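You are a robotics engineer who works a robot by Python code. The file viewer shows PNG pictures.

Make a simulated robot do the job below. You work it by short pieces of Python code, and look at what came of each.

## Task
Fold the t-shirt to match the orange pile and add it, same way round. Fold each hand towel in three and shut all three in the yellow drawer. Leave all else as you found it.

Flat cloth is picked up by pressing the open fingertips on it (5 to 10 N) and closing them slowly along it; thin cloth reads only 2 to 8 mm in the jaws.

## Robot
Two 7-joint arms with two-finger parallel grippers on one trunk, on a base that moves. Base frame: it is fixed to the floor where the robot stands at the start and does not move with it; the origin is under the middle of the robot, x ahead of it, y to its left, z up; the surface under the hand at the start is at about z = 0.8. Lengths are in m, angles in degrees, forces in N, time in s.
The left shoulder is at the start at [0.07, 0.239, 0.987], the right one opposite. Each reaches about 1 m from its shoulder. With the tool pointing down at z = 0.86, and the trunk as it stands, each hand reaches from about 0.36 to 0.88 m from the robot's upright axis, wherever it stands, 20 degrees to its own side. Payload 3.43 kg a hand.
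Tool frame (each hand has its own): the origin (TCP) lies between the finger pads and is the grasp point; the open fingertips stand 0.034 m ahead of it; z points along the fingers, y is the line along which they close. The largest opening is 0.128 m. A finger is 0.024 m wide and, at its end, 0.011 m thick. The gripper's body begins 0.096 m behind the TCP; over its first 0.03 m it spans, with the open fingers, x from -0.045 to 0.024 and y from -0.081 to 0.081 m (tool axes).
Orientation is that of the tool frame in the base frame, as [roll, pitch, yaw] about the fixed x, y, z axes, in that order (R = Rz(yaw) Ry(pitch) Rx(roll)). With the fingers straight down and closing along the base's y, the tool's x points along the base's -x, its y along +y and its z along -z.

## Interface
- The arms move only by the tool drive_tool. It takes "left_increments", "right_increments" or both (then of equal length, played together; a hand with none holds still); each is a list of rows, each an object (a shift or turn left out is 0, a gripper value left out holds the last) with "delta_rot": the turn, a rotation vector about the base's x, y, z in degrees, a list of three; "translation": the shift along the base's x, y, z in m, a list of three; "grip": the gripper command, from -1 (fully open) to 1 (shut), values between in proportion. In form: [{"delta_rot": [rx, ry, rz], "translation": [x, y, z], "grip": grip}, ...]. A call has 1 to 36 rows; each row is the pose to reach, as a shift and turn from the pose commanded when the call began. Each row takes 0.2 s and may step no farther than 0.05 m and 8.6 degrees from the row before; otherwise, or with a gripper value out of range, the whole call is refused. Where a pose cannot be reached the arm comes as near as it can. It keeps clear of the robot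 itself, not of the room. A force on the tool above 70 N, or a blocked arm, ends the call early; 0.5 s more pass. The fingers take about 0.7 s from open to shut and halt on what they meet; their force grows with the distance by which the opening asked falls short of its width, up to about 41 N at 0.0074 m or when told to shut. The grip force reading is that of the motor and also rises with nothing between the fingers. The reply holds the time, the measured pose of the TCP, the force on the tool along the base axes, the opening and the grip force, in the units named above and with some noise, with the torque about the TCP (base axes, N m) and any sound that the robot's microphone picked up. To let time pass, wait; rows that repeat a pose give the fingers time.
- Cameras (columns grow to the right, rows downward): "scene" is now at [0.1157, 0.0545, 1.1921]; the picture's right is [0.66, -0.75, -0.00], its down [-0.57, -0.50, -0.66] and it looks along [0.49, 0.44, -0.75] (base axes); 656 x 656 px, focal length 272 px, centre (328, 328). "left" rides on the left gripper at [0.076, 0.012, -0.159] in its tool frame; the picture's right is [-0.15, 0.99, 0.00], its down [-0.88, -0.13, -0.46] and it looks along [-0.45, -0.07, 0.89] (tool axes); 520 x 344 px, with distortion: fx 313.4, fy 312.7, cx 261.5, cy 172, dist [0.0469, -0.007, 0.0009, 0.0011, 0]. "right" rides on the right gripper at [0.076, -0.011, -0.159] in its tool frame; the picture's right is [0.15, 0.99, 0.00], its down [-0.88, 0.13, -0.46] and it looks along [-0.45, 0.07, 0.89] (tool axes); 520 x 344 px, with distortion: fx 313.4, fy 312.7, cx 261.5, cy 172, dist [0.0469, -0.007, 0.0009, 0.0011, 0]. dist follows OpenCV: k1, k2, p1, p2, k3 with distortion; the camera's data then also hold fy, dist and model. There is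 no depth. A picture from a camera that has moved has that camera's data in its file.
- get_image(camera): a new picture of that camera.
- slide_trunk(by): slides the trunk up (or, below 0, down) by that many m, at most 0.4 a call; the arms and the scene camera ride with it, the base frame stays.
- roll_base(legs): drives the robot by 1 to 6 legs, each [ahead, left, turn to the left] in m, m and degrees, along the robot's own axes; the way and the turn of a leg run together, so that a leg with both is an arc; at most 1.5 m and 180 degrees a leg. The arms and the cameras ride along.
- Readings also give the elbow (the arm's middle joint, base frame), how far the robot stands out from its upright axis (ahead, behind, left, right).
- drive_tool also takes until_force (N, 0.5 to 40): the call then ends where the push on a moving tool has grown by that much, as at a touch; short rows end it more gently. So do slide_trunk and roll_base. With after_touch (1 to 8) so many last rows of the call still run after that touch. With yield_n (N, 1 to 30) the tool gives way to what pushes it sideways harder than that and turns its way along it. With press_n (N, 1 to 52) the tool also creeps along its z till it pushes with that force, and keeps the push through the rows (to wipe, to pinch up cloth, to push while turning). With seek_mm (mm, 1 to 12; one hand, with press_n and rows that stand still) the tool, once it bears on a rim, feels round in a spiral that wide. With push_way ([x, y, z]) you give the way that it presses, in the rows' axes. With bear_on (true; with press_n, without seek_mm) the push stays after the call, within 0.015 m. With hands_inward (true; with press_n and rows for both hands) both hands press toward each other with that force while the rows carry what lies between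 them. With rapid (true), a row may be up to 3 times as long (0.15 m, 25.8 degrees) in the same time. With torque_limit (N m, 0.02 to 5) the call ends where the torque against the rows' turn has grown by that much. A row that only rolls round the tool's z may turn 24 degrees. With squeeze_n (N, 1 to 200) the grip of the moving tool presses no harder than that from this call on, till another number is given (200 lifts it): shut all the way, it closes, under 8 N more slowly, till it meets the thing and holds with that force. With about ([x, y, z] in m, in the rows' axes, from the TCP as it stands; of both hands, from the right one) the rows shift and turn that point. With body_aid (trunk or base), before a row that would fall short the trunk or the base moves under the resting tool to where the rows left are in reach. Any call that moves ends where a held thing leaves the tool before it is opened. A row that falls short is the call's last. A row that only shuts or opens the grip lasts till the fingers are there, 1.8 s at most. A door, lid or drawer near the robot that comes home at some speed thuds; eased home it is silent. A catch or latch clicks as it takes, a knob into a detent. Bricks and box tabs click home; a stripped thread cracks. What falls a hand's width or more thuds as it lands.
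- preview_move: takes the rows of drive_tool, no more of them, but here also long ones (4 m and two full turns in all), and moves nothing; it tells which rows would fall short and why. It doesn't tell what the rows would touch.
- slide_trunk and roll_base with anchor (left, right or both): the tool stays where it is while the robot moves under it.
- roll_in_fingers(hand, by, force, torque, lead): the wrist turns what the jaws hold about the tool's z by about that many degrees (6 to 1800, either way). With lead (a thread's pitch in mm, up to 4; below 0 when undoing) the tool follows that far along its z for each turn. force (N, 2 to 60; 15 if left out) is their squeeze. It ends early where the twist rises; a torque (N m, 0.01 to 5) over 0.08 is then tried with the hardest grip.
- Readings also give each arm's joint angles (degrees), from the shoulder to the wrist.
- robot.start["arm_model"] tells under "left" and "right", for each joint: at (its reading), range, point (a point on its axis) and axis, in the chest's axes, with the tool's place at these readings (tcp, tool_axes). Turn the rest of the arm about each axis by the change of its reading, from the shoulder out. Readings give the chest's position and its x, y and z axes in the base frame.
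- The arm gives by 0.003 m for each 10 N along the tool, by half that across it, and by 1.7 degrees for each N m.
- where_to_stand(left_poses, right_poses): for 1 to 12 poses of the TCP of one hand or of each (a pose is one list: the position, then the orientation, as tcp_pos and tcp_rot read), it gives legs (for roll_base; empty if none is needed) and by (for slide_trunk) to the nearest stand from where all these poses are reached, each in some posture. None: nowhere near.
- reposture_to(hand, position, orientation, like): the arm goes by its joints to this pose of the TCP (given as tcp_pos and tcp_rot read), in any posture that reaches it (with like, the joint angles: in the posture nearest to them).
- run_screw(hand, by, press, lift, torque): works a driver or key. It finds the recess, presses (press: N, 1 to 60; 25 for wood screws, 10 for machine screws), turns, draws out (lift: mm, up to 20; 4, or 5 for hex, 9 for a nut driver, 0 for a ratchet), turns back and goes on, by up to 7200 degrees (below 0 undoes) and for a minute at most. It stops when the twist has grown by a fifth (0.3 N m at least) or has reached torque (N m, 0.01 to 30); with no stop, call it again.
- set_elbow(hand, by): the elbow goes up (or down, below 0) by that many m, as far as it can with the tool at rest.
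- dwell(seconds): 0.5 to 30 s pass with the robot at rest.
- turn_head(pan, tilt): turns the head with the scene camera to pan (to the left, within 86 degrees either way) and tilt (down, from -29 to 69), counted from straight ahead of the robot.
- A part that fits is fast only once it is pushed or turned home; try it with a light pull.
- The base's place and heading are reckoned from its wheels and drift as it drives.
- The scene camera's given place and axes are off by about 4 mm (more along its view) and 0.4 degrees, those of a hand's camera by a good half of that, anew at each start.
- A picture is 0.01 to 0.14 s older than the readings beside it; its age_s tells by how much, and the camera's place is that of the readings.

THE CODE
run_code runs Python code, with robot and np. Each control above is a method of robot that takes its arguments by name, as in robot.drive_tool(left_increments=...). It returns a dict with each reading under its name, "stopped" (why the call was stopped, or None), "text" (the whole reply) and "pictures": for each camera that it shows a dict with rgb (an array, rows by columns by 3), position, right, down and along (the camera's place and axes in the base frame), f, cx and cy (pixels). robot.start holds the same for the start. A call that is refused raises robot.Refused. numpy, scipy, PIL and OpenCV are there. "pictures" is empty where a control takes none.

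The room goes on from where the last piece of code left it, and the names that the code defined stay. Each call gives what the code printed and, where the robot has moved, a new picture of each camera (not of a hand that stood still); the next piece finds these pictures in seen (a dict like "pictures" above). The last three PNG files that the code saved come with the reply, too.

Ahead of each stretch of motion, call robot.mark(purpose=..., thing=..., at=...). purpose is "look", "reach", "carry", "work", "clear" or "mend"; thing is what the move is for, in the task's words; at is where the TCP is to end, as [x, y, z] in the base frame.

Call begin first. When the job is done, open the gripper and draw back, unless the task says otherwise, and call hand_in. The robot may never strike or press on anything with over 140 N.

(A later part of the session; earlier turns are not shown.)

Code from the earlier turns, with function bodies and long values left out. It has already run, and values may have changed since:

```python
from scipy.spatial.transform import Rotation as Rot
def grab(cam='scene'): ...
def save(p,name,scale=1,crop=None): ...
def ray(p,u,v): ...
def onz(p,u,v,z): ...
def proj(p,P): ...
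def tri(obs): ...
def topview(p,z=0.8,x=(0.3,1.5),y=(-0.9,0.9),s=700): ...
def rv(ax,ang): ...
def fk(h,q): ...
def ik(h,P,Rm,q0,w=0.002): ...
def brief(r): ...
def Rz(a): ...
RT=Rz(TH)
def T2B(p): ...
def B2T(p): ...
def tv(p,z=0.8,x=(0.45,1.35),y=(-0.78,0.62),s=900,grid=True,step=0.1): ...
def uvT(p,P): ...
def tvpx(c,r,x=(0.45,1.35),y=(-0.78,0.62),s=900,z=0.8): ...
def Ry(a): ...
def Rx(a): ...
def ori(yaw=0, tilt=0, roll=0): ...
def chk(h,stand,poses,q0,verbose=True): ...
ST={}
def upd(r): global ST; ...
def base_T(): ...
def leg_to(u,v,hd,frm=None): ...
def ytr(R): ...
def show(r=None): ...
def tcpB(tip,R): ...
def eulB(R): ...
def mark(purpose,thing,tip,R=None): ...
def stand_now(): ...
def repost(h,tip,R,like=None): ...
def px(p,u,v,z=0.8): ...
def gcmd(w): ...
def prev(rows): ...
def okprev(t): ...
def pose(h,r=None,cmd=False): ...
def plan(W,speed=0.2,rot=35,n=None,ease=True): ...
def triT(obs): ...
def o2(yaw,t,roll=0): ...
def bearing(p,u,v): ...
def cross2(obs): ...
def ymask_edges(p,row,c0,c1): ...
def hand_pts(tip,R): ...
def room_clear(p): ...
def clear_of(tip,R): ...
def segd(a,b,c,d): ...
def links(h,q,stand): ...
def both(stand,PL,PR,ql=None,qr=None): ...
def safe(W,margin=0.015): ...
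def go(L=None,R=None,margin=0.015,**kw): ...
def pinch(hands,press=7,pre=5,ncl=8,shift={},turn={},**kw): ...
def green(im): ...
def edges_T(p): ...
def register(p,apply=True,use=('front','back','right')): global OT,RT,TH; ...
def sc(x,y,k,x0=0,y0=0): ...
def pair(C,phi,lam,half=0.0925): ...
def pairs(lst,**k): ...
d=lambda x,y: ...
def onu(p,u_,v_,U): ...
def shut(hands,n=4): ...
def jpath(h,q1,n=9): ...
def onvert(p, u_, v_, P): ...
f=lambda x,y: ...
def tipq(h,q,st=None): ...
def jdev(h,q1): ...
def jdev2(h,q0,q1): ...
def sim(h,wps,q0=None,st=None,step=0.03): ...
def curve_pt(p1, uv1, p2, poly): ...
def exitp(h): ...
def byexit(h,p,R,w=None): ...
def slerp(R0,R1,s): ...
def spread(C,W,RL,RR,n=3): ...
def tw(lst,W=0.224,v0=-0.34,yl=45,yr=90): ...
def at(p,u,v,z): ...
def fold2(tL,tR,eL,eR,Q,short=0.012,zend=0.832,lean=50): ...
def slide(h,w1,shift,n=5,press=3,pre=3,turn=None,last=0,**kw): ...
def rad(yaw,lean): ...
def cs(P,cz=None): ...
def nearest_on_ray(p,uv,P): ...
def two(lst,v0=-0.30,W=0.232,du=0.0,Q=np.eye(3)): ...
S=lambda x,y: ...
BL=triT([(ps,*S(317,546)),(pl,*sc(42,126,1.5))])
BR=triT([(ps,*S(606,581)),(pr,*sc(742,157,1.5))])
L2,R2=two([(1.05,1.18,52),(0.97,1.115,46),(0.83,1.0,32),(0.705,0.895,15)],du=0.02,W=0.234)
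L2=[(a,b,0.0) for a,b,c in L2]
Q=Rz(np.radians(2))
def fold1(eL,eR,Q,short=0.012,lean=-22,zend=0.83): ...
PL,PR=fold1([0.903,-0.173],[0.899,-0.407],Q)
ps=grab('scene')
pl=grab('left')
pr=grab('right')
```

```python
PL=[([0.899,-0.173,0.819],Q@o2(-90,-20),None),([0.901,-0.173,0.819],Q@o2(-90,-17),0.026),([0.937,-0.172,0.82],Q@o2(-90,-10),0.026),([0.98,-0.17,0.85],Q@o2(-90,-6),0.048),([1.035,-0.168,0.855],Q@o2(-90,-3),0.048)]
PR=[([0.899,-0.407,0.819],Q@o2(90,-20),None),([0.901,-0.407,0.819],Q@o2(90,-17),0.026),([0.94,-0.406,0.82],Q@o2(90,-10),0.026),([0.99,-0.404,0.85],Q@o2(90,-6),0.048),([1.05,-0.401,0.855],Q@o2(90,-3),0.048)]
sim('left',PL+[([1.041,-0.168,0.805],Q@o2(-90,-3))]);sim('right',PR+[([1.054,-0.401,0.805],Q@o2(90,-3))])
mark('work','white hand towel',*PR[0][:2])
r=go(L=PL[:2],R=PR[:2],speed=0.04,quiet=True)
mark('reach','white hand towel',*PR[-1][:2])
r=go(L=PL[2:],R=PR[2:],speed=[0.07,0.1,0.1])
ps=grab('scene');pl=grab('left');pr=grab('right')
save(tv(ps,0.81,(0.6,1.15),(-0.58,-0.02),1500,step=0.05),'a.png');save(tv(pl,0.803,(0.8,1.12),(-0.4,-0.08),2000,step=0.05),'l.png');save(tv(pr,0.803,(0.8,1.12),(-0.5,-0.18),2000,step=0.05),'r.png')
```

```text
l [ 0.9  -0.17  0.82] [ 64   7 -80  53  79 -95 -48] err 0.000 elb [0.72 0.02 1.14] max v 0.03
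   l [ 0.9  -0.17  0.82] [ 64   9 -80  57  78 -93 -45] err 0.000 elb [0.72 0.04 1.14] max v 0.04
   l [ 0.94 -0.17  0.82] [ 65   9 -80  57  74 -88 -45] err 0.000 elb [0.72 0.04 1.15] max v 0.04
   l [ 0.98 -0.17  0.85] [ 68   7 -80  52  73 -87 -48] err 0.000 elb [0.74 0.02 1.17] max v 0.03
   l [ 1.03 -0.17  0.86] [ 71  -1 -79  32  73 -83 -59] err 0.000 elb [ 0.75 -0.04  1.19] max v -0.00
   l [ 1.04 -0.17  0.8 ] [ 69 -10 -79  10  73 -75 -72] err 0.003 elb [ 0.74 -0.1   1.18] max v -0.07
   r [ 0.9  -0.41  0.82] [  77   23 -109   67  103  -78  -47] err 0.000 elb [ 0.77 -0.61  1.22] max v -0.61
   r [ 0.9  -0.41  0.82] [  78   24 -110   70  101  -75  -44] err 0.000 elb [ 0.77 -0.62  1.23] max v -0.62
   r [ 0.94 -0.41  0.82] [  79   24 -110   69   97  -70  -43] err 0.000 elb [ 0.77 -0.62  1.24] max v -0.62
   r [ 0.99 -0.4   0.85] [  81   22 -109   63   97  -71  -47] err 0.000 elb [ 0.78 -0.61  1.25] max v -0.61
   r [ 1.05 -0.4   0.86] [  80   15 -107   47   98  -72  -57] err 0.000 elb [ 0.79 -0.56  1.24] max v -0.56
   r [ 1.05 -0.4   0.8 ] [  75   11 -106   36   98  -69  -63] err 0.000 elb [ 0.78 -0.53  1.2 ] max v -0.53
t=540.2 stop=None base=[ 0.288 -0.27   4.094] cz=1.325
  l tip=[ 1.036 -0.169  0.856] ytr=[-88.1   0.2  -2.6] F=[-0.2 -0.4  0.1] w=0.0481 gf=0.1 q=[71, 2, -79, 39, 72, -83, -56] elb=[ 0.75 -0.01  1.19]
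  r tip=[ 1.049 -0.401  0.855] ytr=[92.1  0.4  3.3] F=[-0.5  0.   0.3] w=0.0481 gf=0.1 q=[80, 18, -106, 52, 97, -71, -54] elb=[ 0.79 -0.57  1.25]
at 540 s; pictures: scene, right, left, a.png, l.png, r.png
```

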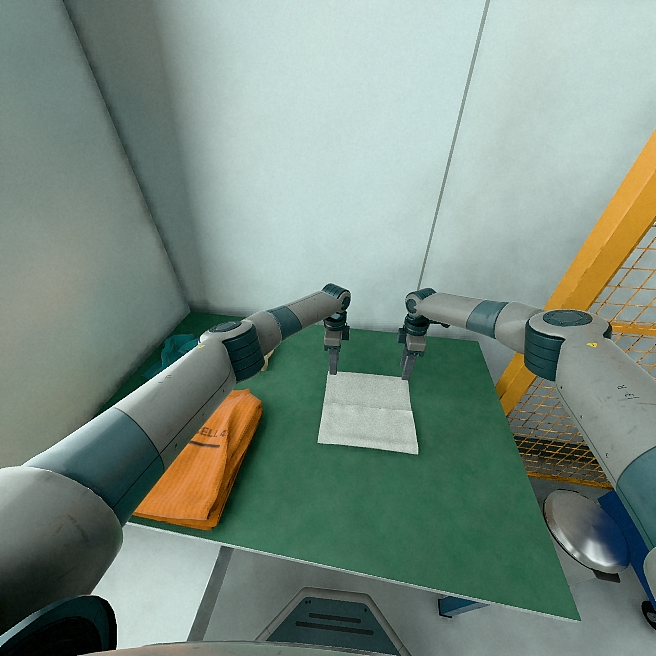

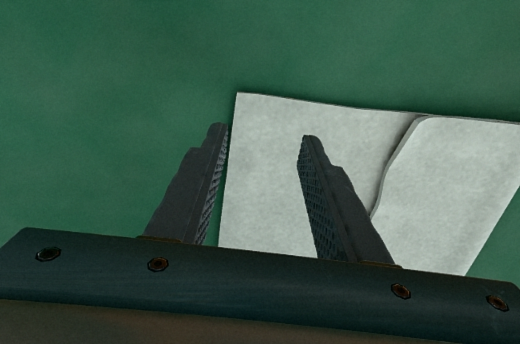

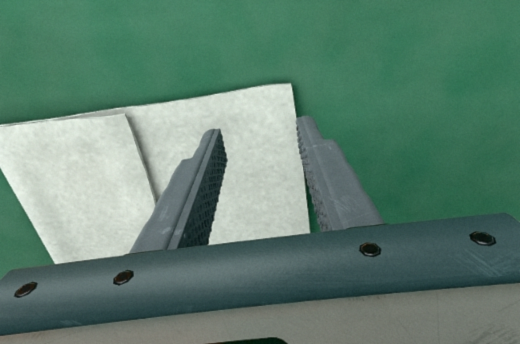

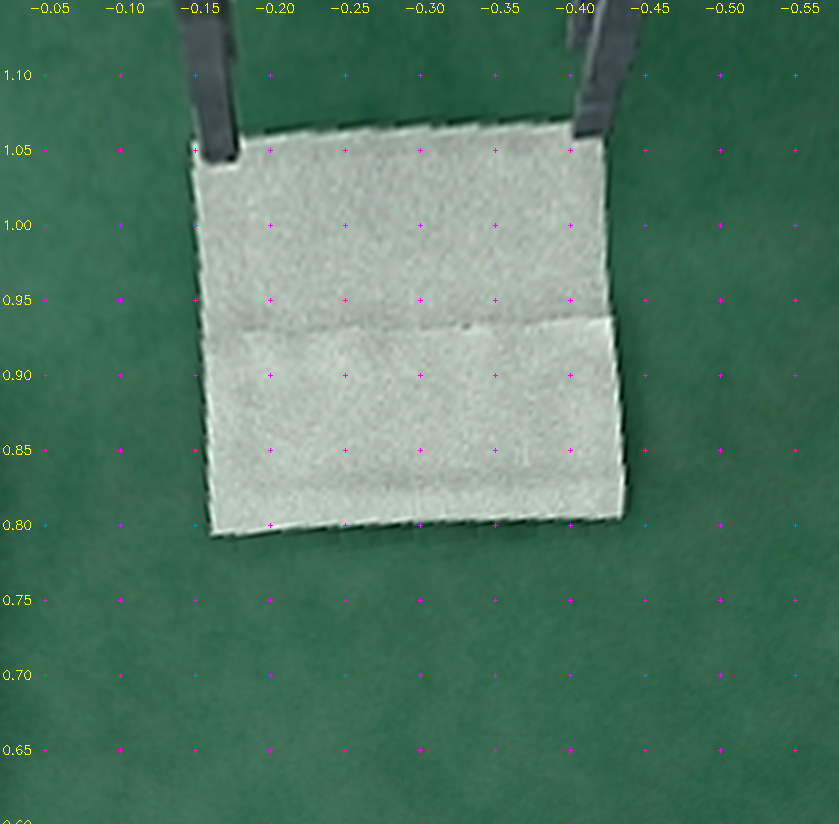

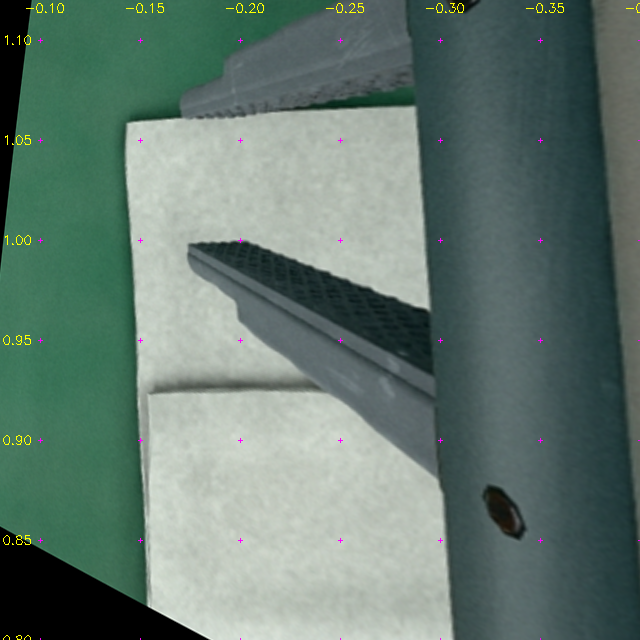

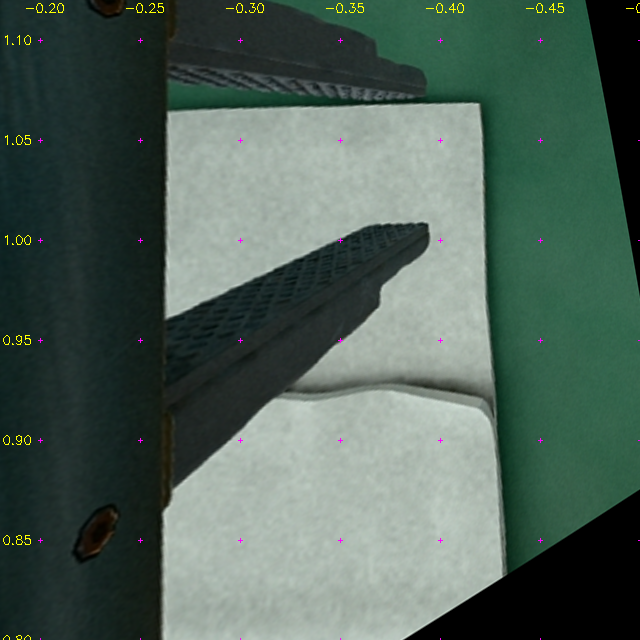

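```python
def farpinch(FL,FR,Q):
    RLp=Q@o2(-90,-3);RRp=Q@o2(90,-3)
    cL=np.array([*FL,0])+Q@np.array([-0.019,-0.021,0.806]);cR=np.array([*FR,0])+Q@np.array([-0.019,0.021,0.806])
    go(L=[(cL,RLp,0.05)],R=[(cR,RRp,0.05)],speed=0.08,quiet=True)
    return pinch(['left','right'],press=6,pre=3,ncl=8,shift={'left':Q@np.array([-0.016,0,0]),'right':Q@np.array([-0.016,0,0])})
mark('reach','white hand towel',[1.05,-0.40,0.806],Q@o2(90,-3))
r=farpinch([1.059,-0.143],[1.069,-0.420],Q)
pl=grab('left');pr=grab('right')
save(pl,'l.png',3,(150,50,370,250));save(pr,'r.png',3,(150,50,370,250))
```

```text
t=543.4 stop=None base=[ 0.288 -0.269  4.094] cz=1.324
  l tip=[ 1.043 -0.165  0.802] ytr=[-87.9  -0.1  -3. ] F=[ 3.4 -0.4  4.1] w=0.0505 gf=0.0 q=[70, -10, -78, 10, 72, -76, -72] elb=[ 0.74 -0.1   1.18]
  r tip=[ 1.05  -0.4    0.803] ytr=[92.1  0.1  2.8] F=[-0.3  0.9  4.3] w=0.0481 gf=0.3 q=[76, 15, -108, 44, 97, -68, -58] elb=[ 0.79 -0.55  1.21]
at 543 s; pictures: scene, right, left, l.png, r.png
```

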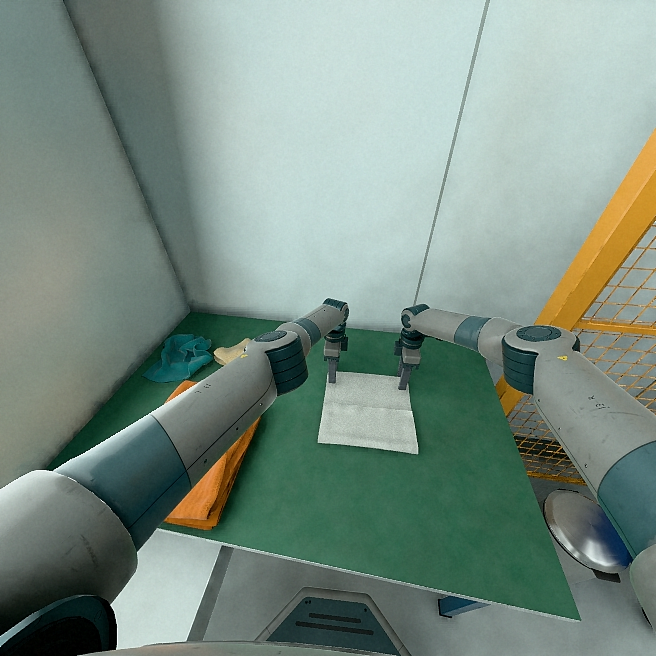

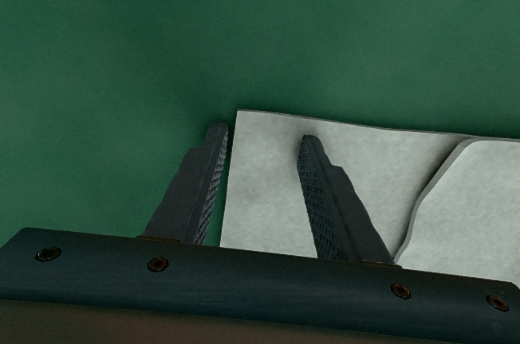

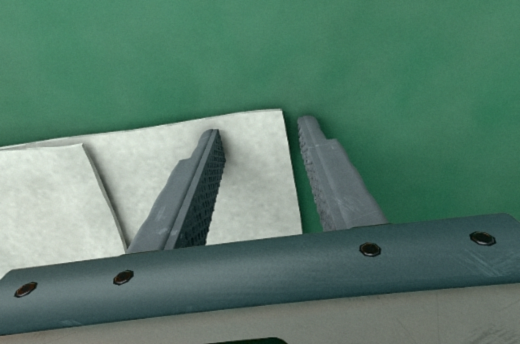

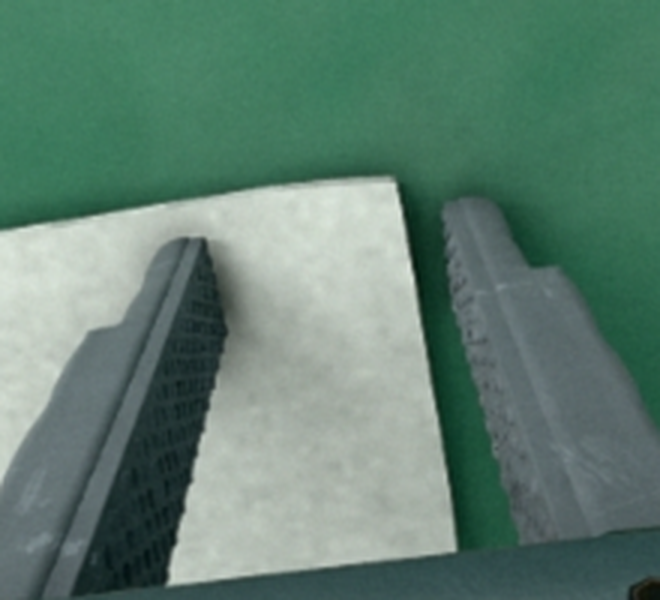

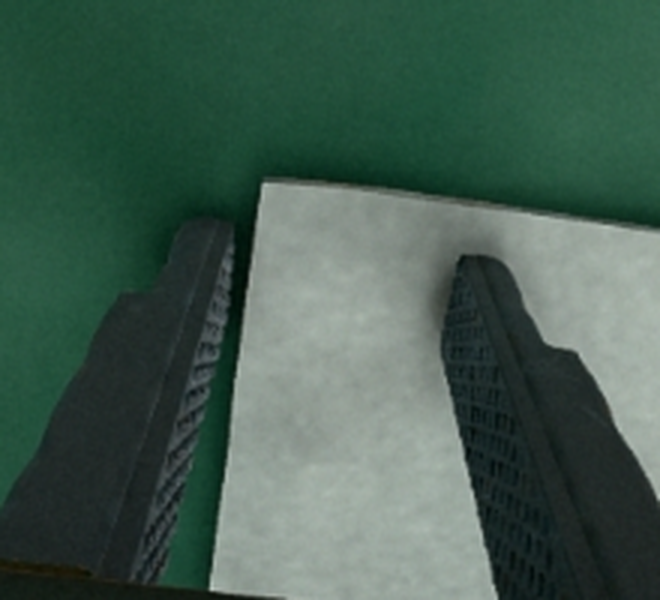

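```python
print(r['text'][:600])
def pinch2(hands,press=6,pre=1,ncl=8,shift={},first={},turn={}):
    rows={}
    for h in hands:
        w0=ST[h+'_width'];t0,R0=pose(h);R1=turn.get(h,R0);sh=np.array(shift.get(h,[0,0,0]),float)
        d0=tcpB(t0+np.array(first.get(h,[0,0,0])),R1)-tcpB(t0,R0);dr=[float(a) for a in Rot.from_matrix(RT@R1@R0.T@RT.T).as_rotvec(degrees=True)]
        L=[{'translation':[float(a) for a in d0],'delta_rot':dr} for _ in range(pre)]
        ws=list(np.linspace(w0,0.013,ncl)[1:])+[0,0,0,0]
        for i,w in enumerate(ws):
            L.append({'translation':[float(a) for a in d0+RT@sh*min(1,(i+0.7)/ncl)],'delta_rot':dr,'grip':gcmd(w)})
        rows[h+'_increments']=L
    r=upd(robot.drive_tool(**rows,press_n=press));show();return r
r=pinch2(['left','right'],pre=2,first={'left':[-0.005,0,0]},turn={'left':Q@o2(-90,-2)},shift={'left':Q@np.array([-0.014,0,0]),'right':Q@np.array([-0.016,0,0])})
pl=grab('left');pr=grab('right')
save(pl,'l.png',3,(150,50,370,250));save(pr,'r.png',3,(150,50,370,250))
```

```text
clock: 543.4
left_tcp_pos: [1.0668, 0.0695, 0.8361]
left_tcp_rot: [-177.0, -0.1, 104.3]
left_wrist_force: [3.4, 0.3, 4.1]
left_ft_torque: [-0.03, 0.0, 0.02]
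left_width: 0.0505
left_finger_force: 0.0
left_joint angles: [69.5, -10.3, -77.8, 10.0, 71.6, -75.5, -71.6]
left_elbow: [0.754, 0.065, 1.185]
left hand out of reach, approached as far as the arm can: row 2 (row 2: the arm is stretched; short by 0.0 m and 0.0 degrees)
right_tcp_pos: [1.1233, -0.1585, 0.8366]
right_tcp_rot: [177.2, 0.1, -75.7]
right_wrist_force: [-0.5, 0.8, 4.3]
right_ft_torque: [0.04, 0.09, -0.03]
right_width: 0.0481
right_
t=543.9 stop=None base=[ 0.288 -0.269  4.094] cz=1.324
  l tip=[ 1.043 -0.165  0.802] ytr=[-88.   -0.2  -3. ] F=[3.8 0.3 4.5] w=0.0505 gf=0.0 q=[70, -10, -78, 10, 72, -76, -72] elb=[ 0.74 -0.1   1.18]
  r tip=[ 1.05  -0.4    0.803] ytr=[92.1  0.1  2.8] F=[-0.5  0.6  3.9] w=0.0481 gf=0.3 q=[76, 15, -108, 44, 97, -68, -58] elb=[ 0.79 -0.55  1.21]
at 544 s; pictures: scene, l.png, r.png
```

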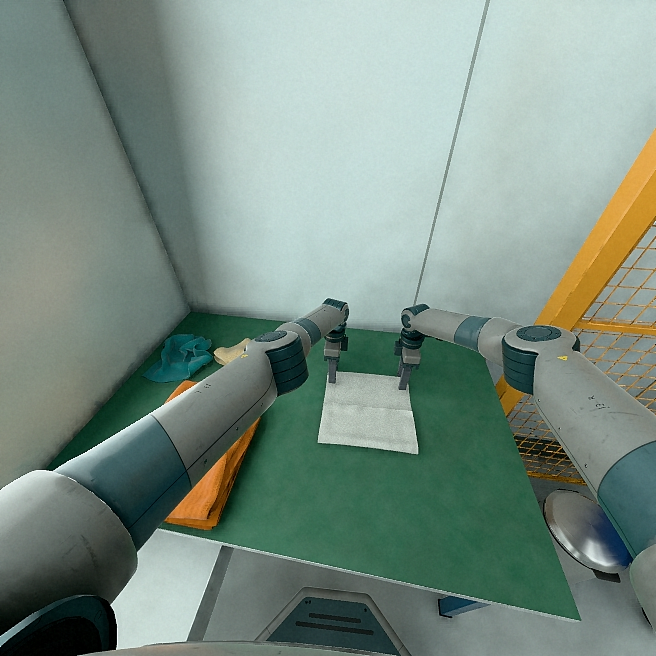

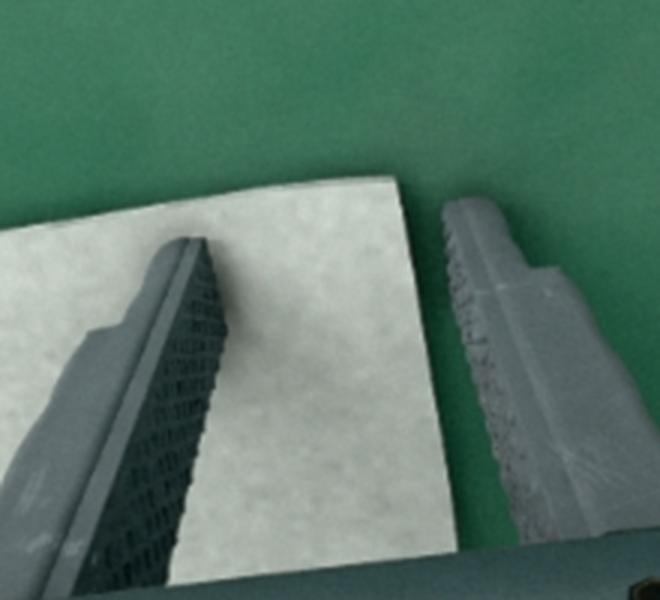

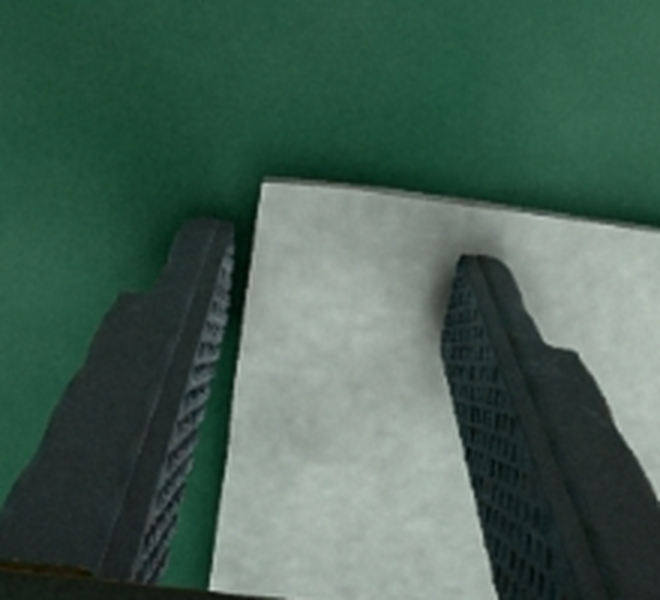

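```python
rows={}
for h,s in (('left',-0.019),('right',-0.016)):
    ws=list(np.linspace(ST[h+'_width'],0.013,8)[1:])+[0,0,0,0]
    rows[h+'_increments']=[{'translation':[float(a) for a in RT@(Q@np.array([s,0,0])*min(1,(i+1)/8)+[0,0,-0.0008])],'grip':gcmd(w)} for i,w in enumerate(ws)]
r=upd(robot.drive_tool(**rows));show()
pl=grab('left');pr=grab('right')
save(pl,'l.png',3,(150,50,370,250));save(pr,'r.png',3,(150,50,370,250))
```

```text
t=546.2 stop=None base=[ 0.288 -0.27   4.094] cz=1.324
  l tip=[ 1.02  -0.165  0.803] ytr=[-88.    0.3  -2.2] F=[ 4.  -0.7  5. ] w=0.0041 gf=41.1 q=[67, 2, -80, 40, 69, -79, -55] elb=[ 0.73 -0.01  1.16]
  r tip=[ 1.036 -0.4    0.803] ytr=[92.  -0.2  2.3] F=[4.6 0.6 6. ] w=0.0067 gf=12.7 q=[77, 17, -108, 52, 95, -66, -53] elb=[ 0.79 -0.57  1.22]
at 548 s; pictures: scene, right, left, l.png, r.png
```

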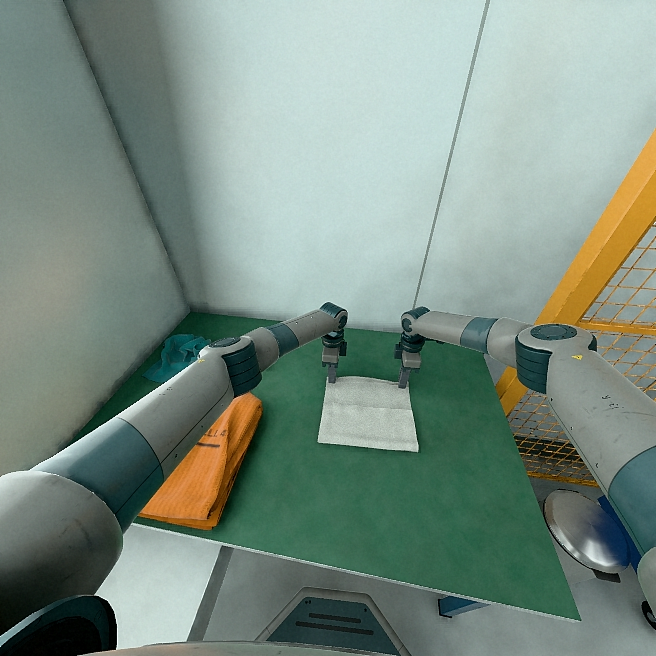

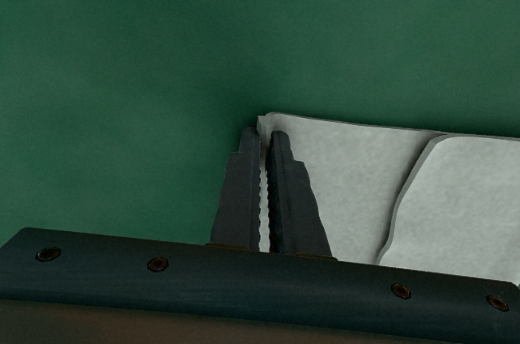

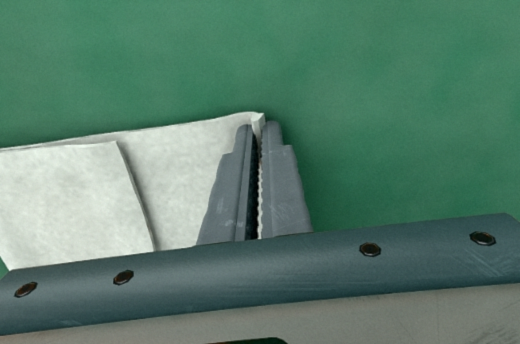

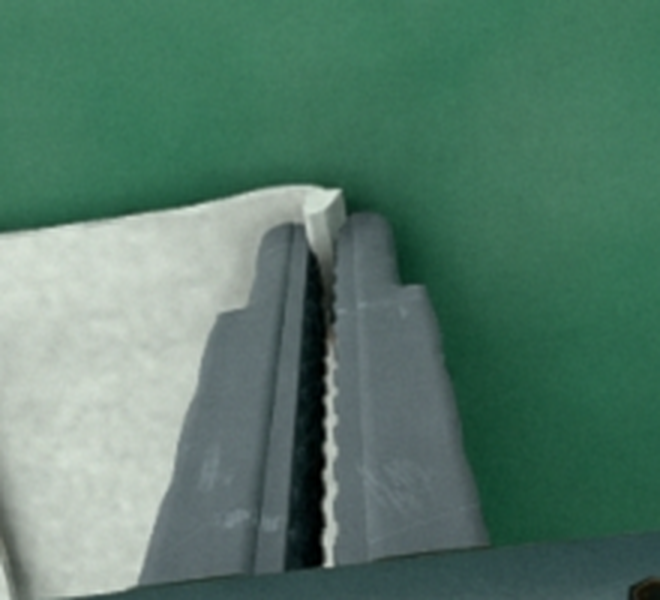

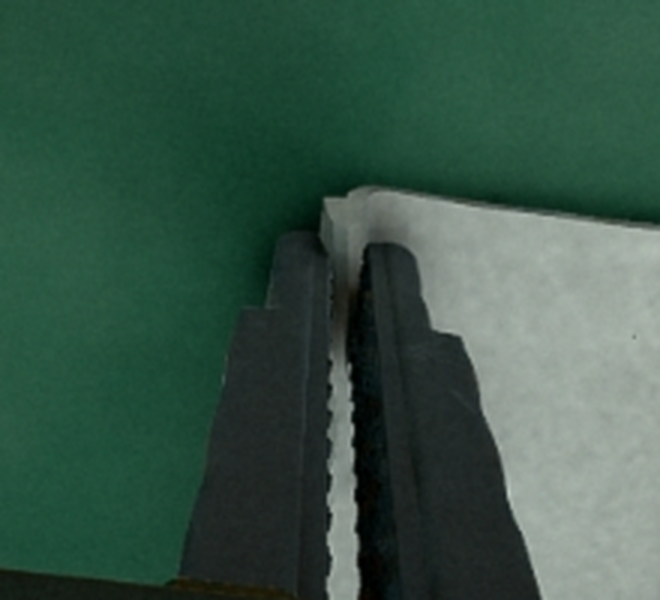

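```python
def fold2(eL,eR,Q,short=0.012,zend=0.832,lean=22):
    P={}
    for h,e,yw in (('left',eL,-90),('right',eR,90)):
        t=pose(h)[0][:2];e=np.array(e[:2]);d=(e-t);D=np.linalg.norm(d);d/=D;rr=D/2
        P[h]=[([*(t+d*s),z],Q@o2(yw,l),None) for s,z,l in ((0.03,0.853,3),(rr,0.805+0.8*rr,12),(D-0.045,0.864,20),(D-short,zend,lean))]
    return P['left'],P['right']
PL,PR=fold2([0.827,-0.175],[0.837,-0.411],Q)
mark('work','white hand towel',*PR[-1][:2])
r=go(L=PL,R=PR,speed=0.1,margin=0.008)
ps=grab('scene');pl=grab('left');pr=grab('right')
save(tv(ps,0.812,(0.6,1.15),(-0.58,-0.02),1500,step=0.05),'a.png');save(pl,'l.png',3,(110,40,410,260));save(pr,'r.png',3,(110,40,410,260))
```

```text
t=551.6 stop=None base=[ 0.288 -0.27   4.094] cz=1.324
  l tip=[ 0.836 -0.174  0.831] ytr=[-87.8  -0.3  21.3] F=[ 0.1 -0.7  1. ] w=0.0041 gf=41.5 q=[57, 25, -89, 112, 36, -88, -5] elb=[0.66 0.15 1.11]
  r tip=[ 0.847 -0.411  0.83 ] ytr=[ 91.9   0.3 -21.4] F=[-0.3  0.9 -0.5] w=0.0041 gf=40.6 q=[79, 38, -119, 120, 39, -67, 13] elb=[ 0.74 -0.71  1.24]
at 552 s; pictures: scene, right, left, a.png, l.png, r.png
```

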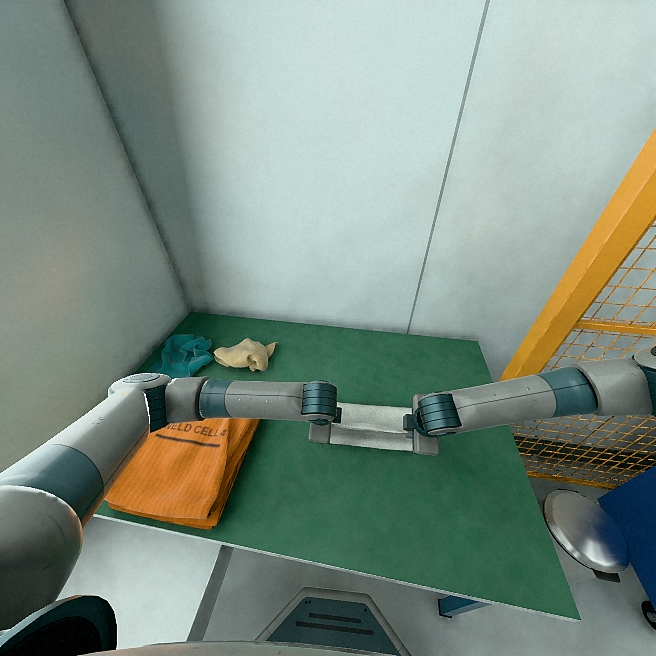

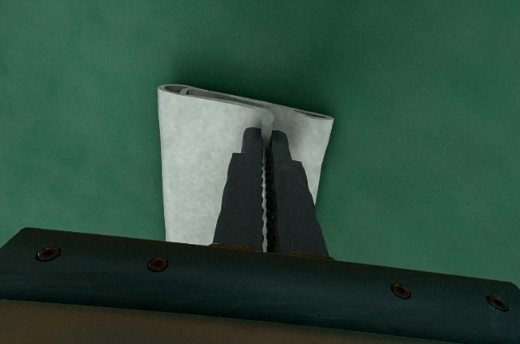

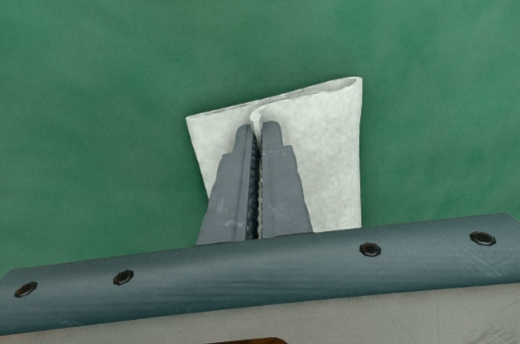

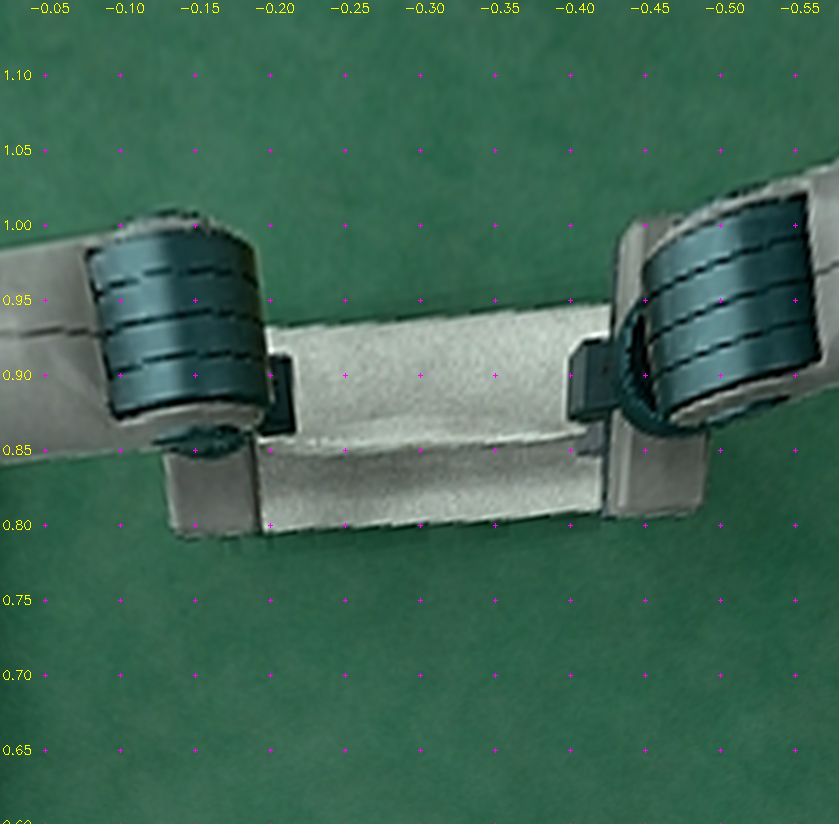

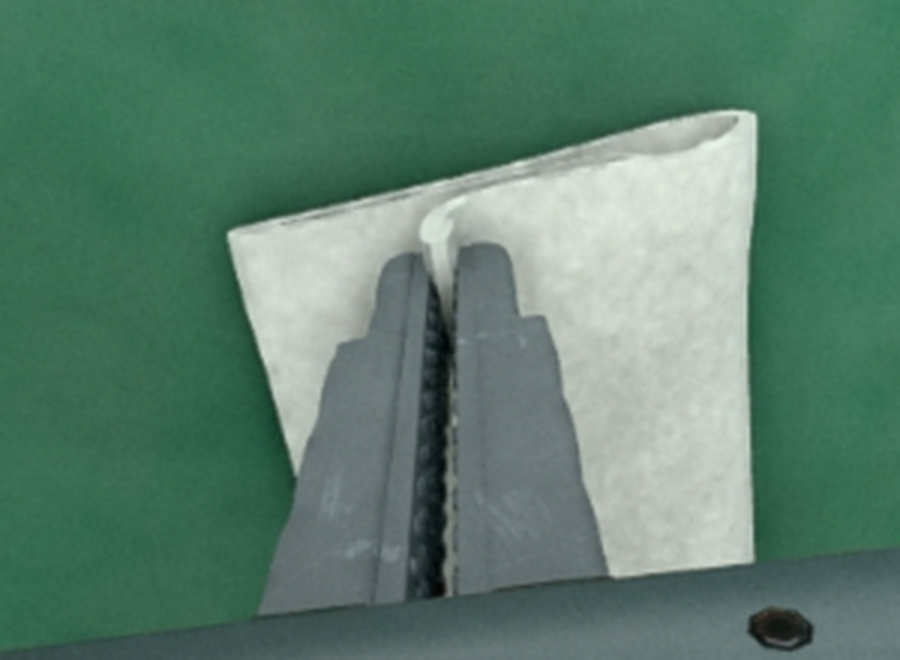

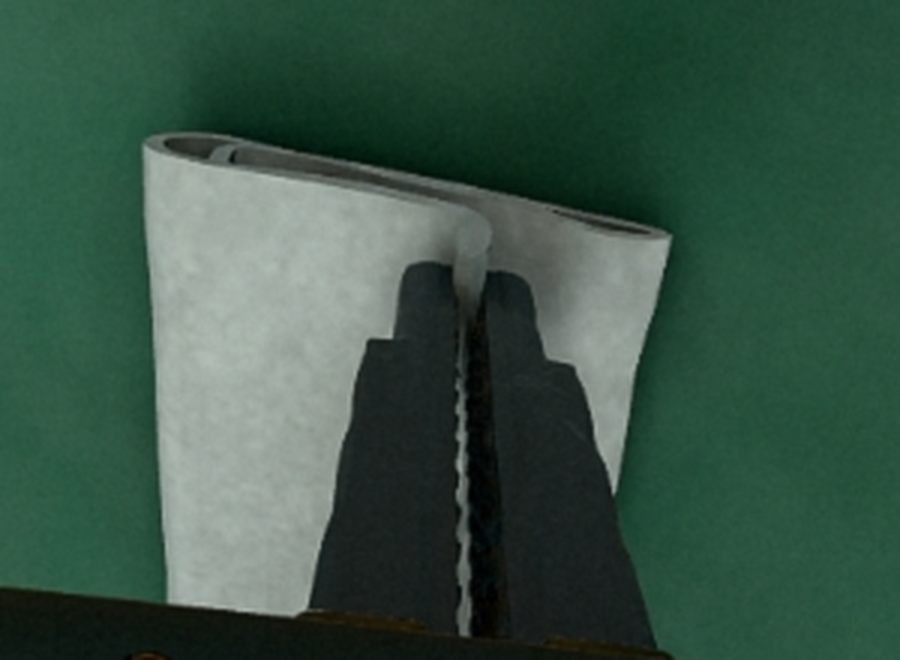

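```python
PL=[([0.824,-0.175,0.826],Q@o2(-90,14),None),([0.822,-0.175,0.826],Q@o2(-90,8),0.028)]
PR=[([0.831,-0.411,0.826],Q@o2(90,14),None),([0.829,-0.411,0.826],Q@o2(90,8),0.028)]
mark('work','white hand towel',*PR[-1][:2])
r=go(L=PL,R=PR,speed=0.04,margin=0.008,quiet=True)
PL=[([0.785,-0.176,0.828],Q@o2(-90,3),0.032),([0.785,-0.172,0.865],Q@o2(-75,3),0.04),([0.862,-0.172,0.865],Q@o2(0,0,-9),0.056)]
PR=[([0.792,-0.412,0.828],Q@o2(90,3),0.032),([0.795,-0.414,0.865],Q@o2(75,3),0.04),([0.875,-0.412,0.865],Q@o2(0,0,9),0.056)]
sim('left',PL);sim('right',PR)
mark('reach','white hand towel',*PR[-1][:2])
r=go(L=PL,R=PR,speed=[0.07,0.1,0.12],rot=40)
ps=grab('scene');pl=grab('left');pr=grab('right')
save(tv(ps,0.812,(0.6,1.15),(-0.58,-0.02),1500,step=0.05),'a.png');save(tv(pl,0.81,(0.74,1.02),(-0.35,-0.05),2500,step=0.05),'l.png');save(tv(pr,0.81,(0.74,1.02),(-0.52,-0.22),2500,step=0.05),'r.png')
```

```text
l [ 0.78 -0.18  0.83] [ 58  24 -85 107  57 -90 -11] err 0.000 elb [0.67 0.15 1.11] max v 0.15
   l [ 0.78 -0.17  0.86] [ 58  25 -80 110  59 -95   4] err 0.000 elb [0.67 0.15 1.12] max v 0.15
   l [ 0.86 -0.17  0.86] [ 51  22 -62  95  60 -94  59] err 0.000 elb [0.65 0.13 1.08] max v 0.15
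   r [ 0.79 -0.41  0.83] [  83   36 -119  114   65  -63   -1] err 0.000 elb [ 0.74 -0.71  1.26] max v -0.71
   r [ 0.8  -0.41  0.86] [  85   38 -116  117   69  -66   13] err 0.000 elb [ 0.74 -0.72  1.28] max v -0.71
   r [ 0.88 -0.41  0.86] [  79   40 -105  101   82  -62   64] err 0.000 elb [ 0.73 -0.73  1.25] max v -0.72
t=557.5 stop=None base=[ 0.288 -0.27   4.094] cz=1.324
  l tip=[ 0.862 -0.172  0.864] ytr=[ 1.8  0.  -9.1] F=[-0.5  0.   0.3] w=0.0560 gf=0.2 q=[51, 22, -62, 97, 59, -95, 60] elb=[0.65 0.14 1.08]
  r tip=[ 0.875 -0.412  0.865] ytr=[ 1.7 -0.3  8.9] F=[-1.  -0.4  0.2] w=0.0563 gf=0.1 q=[78, 42, -104, 102, 80, -63, 65] elb=[ 0.73 -0.74  1.25]
at 558 s; pictures: scene, right, left, a.png, l.png, r.png
```

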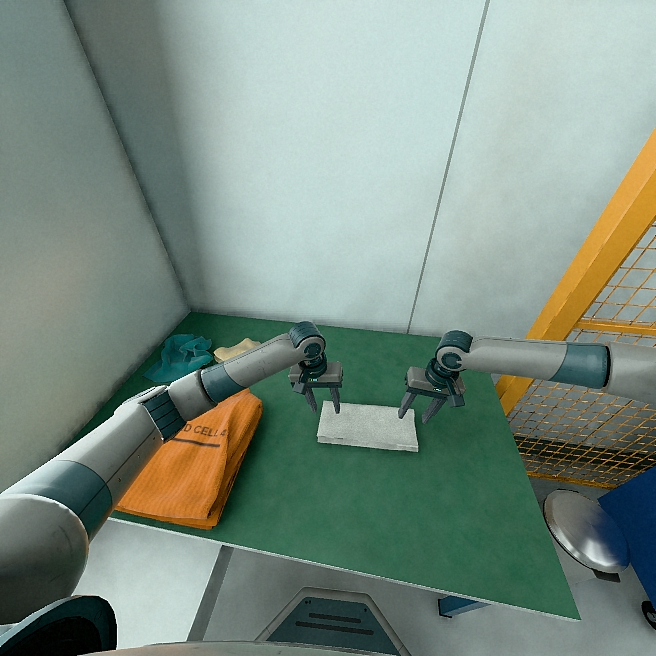

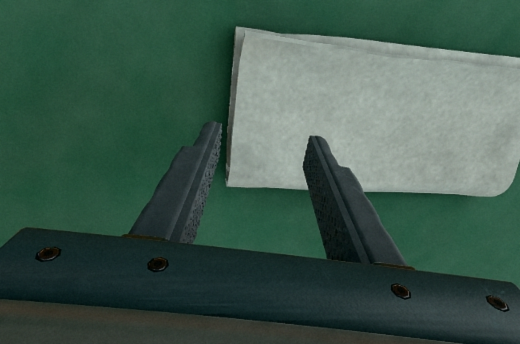

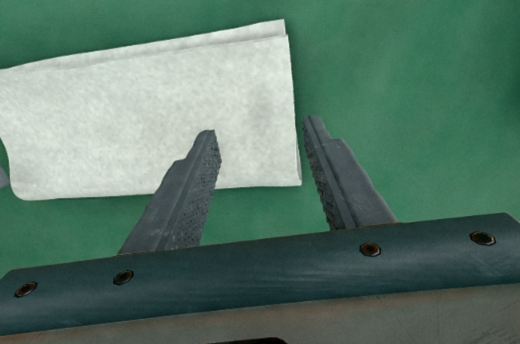

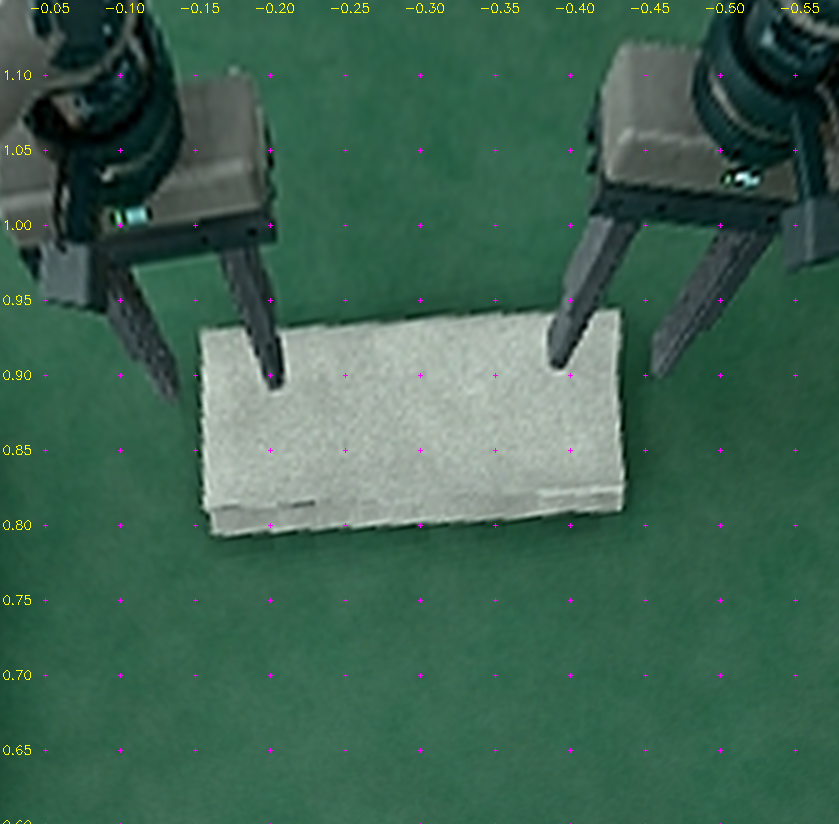

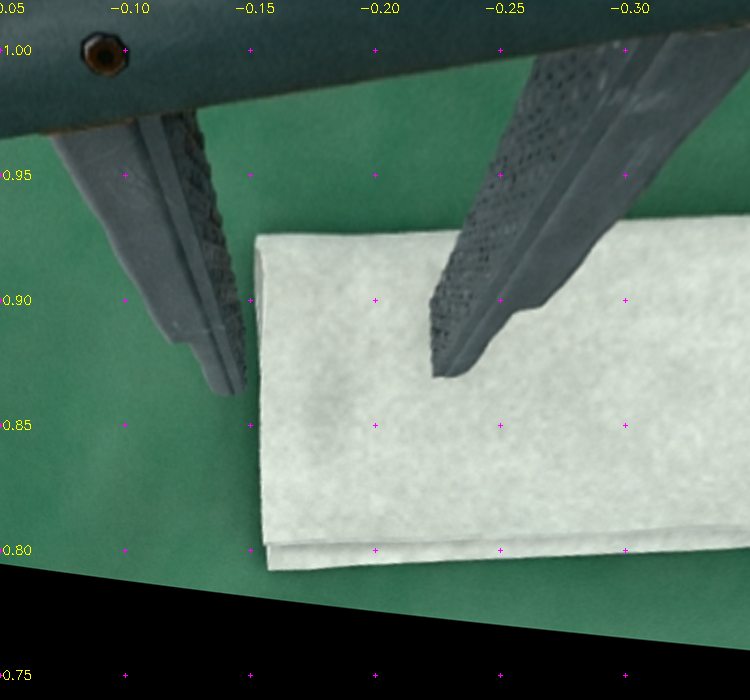

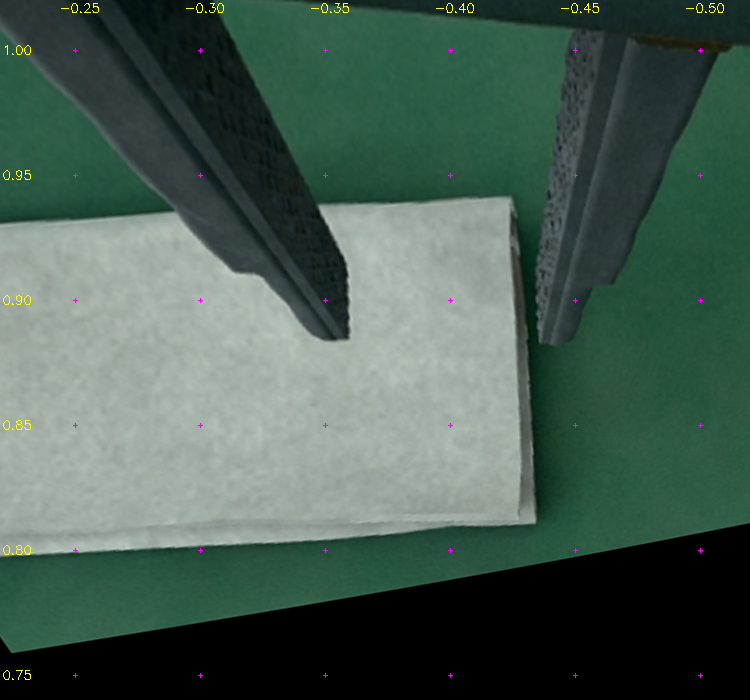

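```python
def endpose(h,Pin,w,Q,hh=0.0105,cap=24):
    sg=-1 if h=='left' else 1
    th=min(np.degrees(np.arcsin(min(1,hh/(w+0.011)))),cap)
    d=Q@np.array([0,sg,0.]);c=d*np.cos(np.radians(th))+np.array([0,0,np.sin(np.radians(th))])
    return np.array(Pin)-c*w/2,Q@o2(0,0,sg*th)
def endreach(EL,ER,Q,w0=0.056,z=0.8135):
    W={};Pin={}
    for h,E in (('left',EL),('right',ER)):
        d=Q@np.array([0,-1. if h=='left' else 1.,0]);Pin[h]=np.array([*E,z])+d*(w0-0.006)
        W[h]=[(*endpose(h,Pin[h],w0,Q),w0)]
    go(L=W['left'],R=W['right'],speed=0.08)
    return Pin
def scoop(Pin,Q,w0=0.056,press=6,pre=3):
    rows={}
    for h in Pin:
        t0,R0=endpose(h,Pin[h],w0,Q);L=[{'translation':[0.,0.,0.]} for _ in range(pre)]
        for w in list(np.linspace(w0,0.013,9)[1:])+[0,0,0,0]:
            t1,R1=endpose(h,Pin[h],max(w,0.012),Q)
            L.append({'translation':[float(a) for a in tcpB(t1,R1)-tcpB(t0,R0)],'delta_rot':[float(a) for a in Rot.from_matrix(RT@R1@R0.T@RT.T).as_rotvec(degrees=True)],'grip':gcmd(w)})
        rows[h+'_increments']=L
    r=upd(robot.drive_tool(**rows,press_n=press));show();return r
Q=Rz(np.radians(3))
mark('reach','white hand towel',[0.876,-0.40,0.808],Q@o2(0,0,10))
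Pin=endreach([0.860,-0.153],[0.876,-0.431],Q)
r=scoop(Pin,Q)
ps=grab('scene');pl=grab('left');pr=grab('right')
save(ps,'a.png',6,(295,370,445,470));save(pl,'l.png',2);save(pr,'r.png',2)
```

```text
t=559.0 stop=None base=[ 0.288 -0.27   4.094] cz=1.324
  l tip=[ 0.861 -0.176  0.809] ytr=[ 2.9 -0.2 -9. ] F=[-0.   0.4  0.9] w=0.0560 gf=0.0 q=[48, 21, -65, 92, 56, -89, 58] elb=[0.64 0.13 1.06]
  r tip=[ 0.875 -0.409  0.809] ytr=[ 3.2 -0.1  9.1] F=[-0.6 -0.4  0.7] w=0.0563 gf=0.1 q=[74, 39, -106, 98, 78, -58, 63] elb=[ 0.73 -0.72  1.22]
t=562.1 stop=None base=[ 0.288 -0.269  4.094] cz=1.324
  l tip=[ 0.863 -0.197  0.812] ytr=[  2.9   0.2 -23.8] F=[0.9 3.  8.3] w=0.0119 gf=38.3 q=[43, 24, -58, 92, 63, -78, 51] elb=[0.61 0.15 1.04]
  r tip=[ 0.873 -0.388  0.808] ytr=[ 3.3  0.  24.1] F=[ 0.4 -4.   3.2] w=0.0110 gf=37.6 q=[68, 44, -100, 95, 88, -48, 49] elb=[ 0.7  -0.75  1.2 ]
at 562 s; pictures: scene, right, left, a.png, l.png, r.png
```

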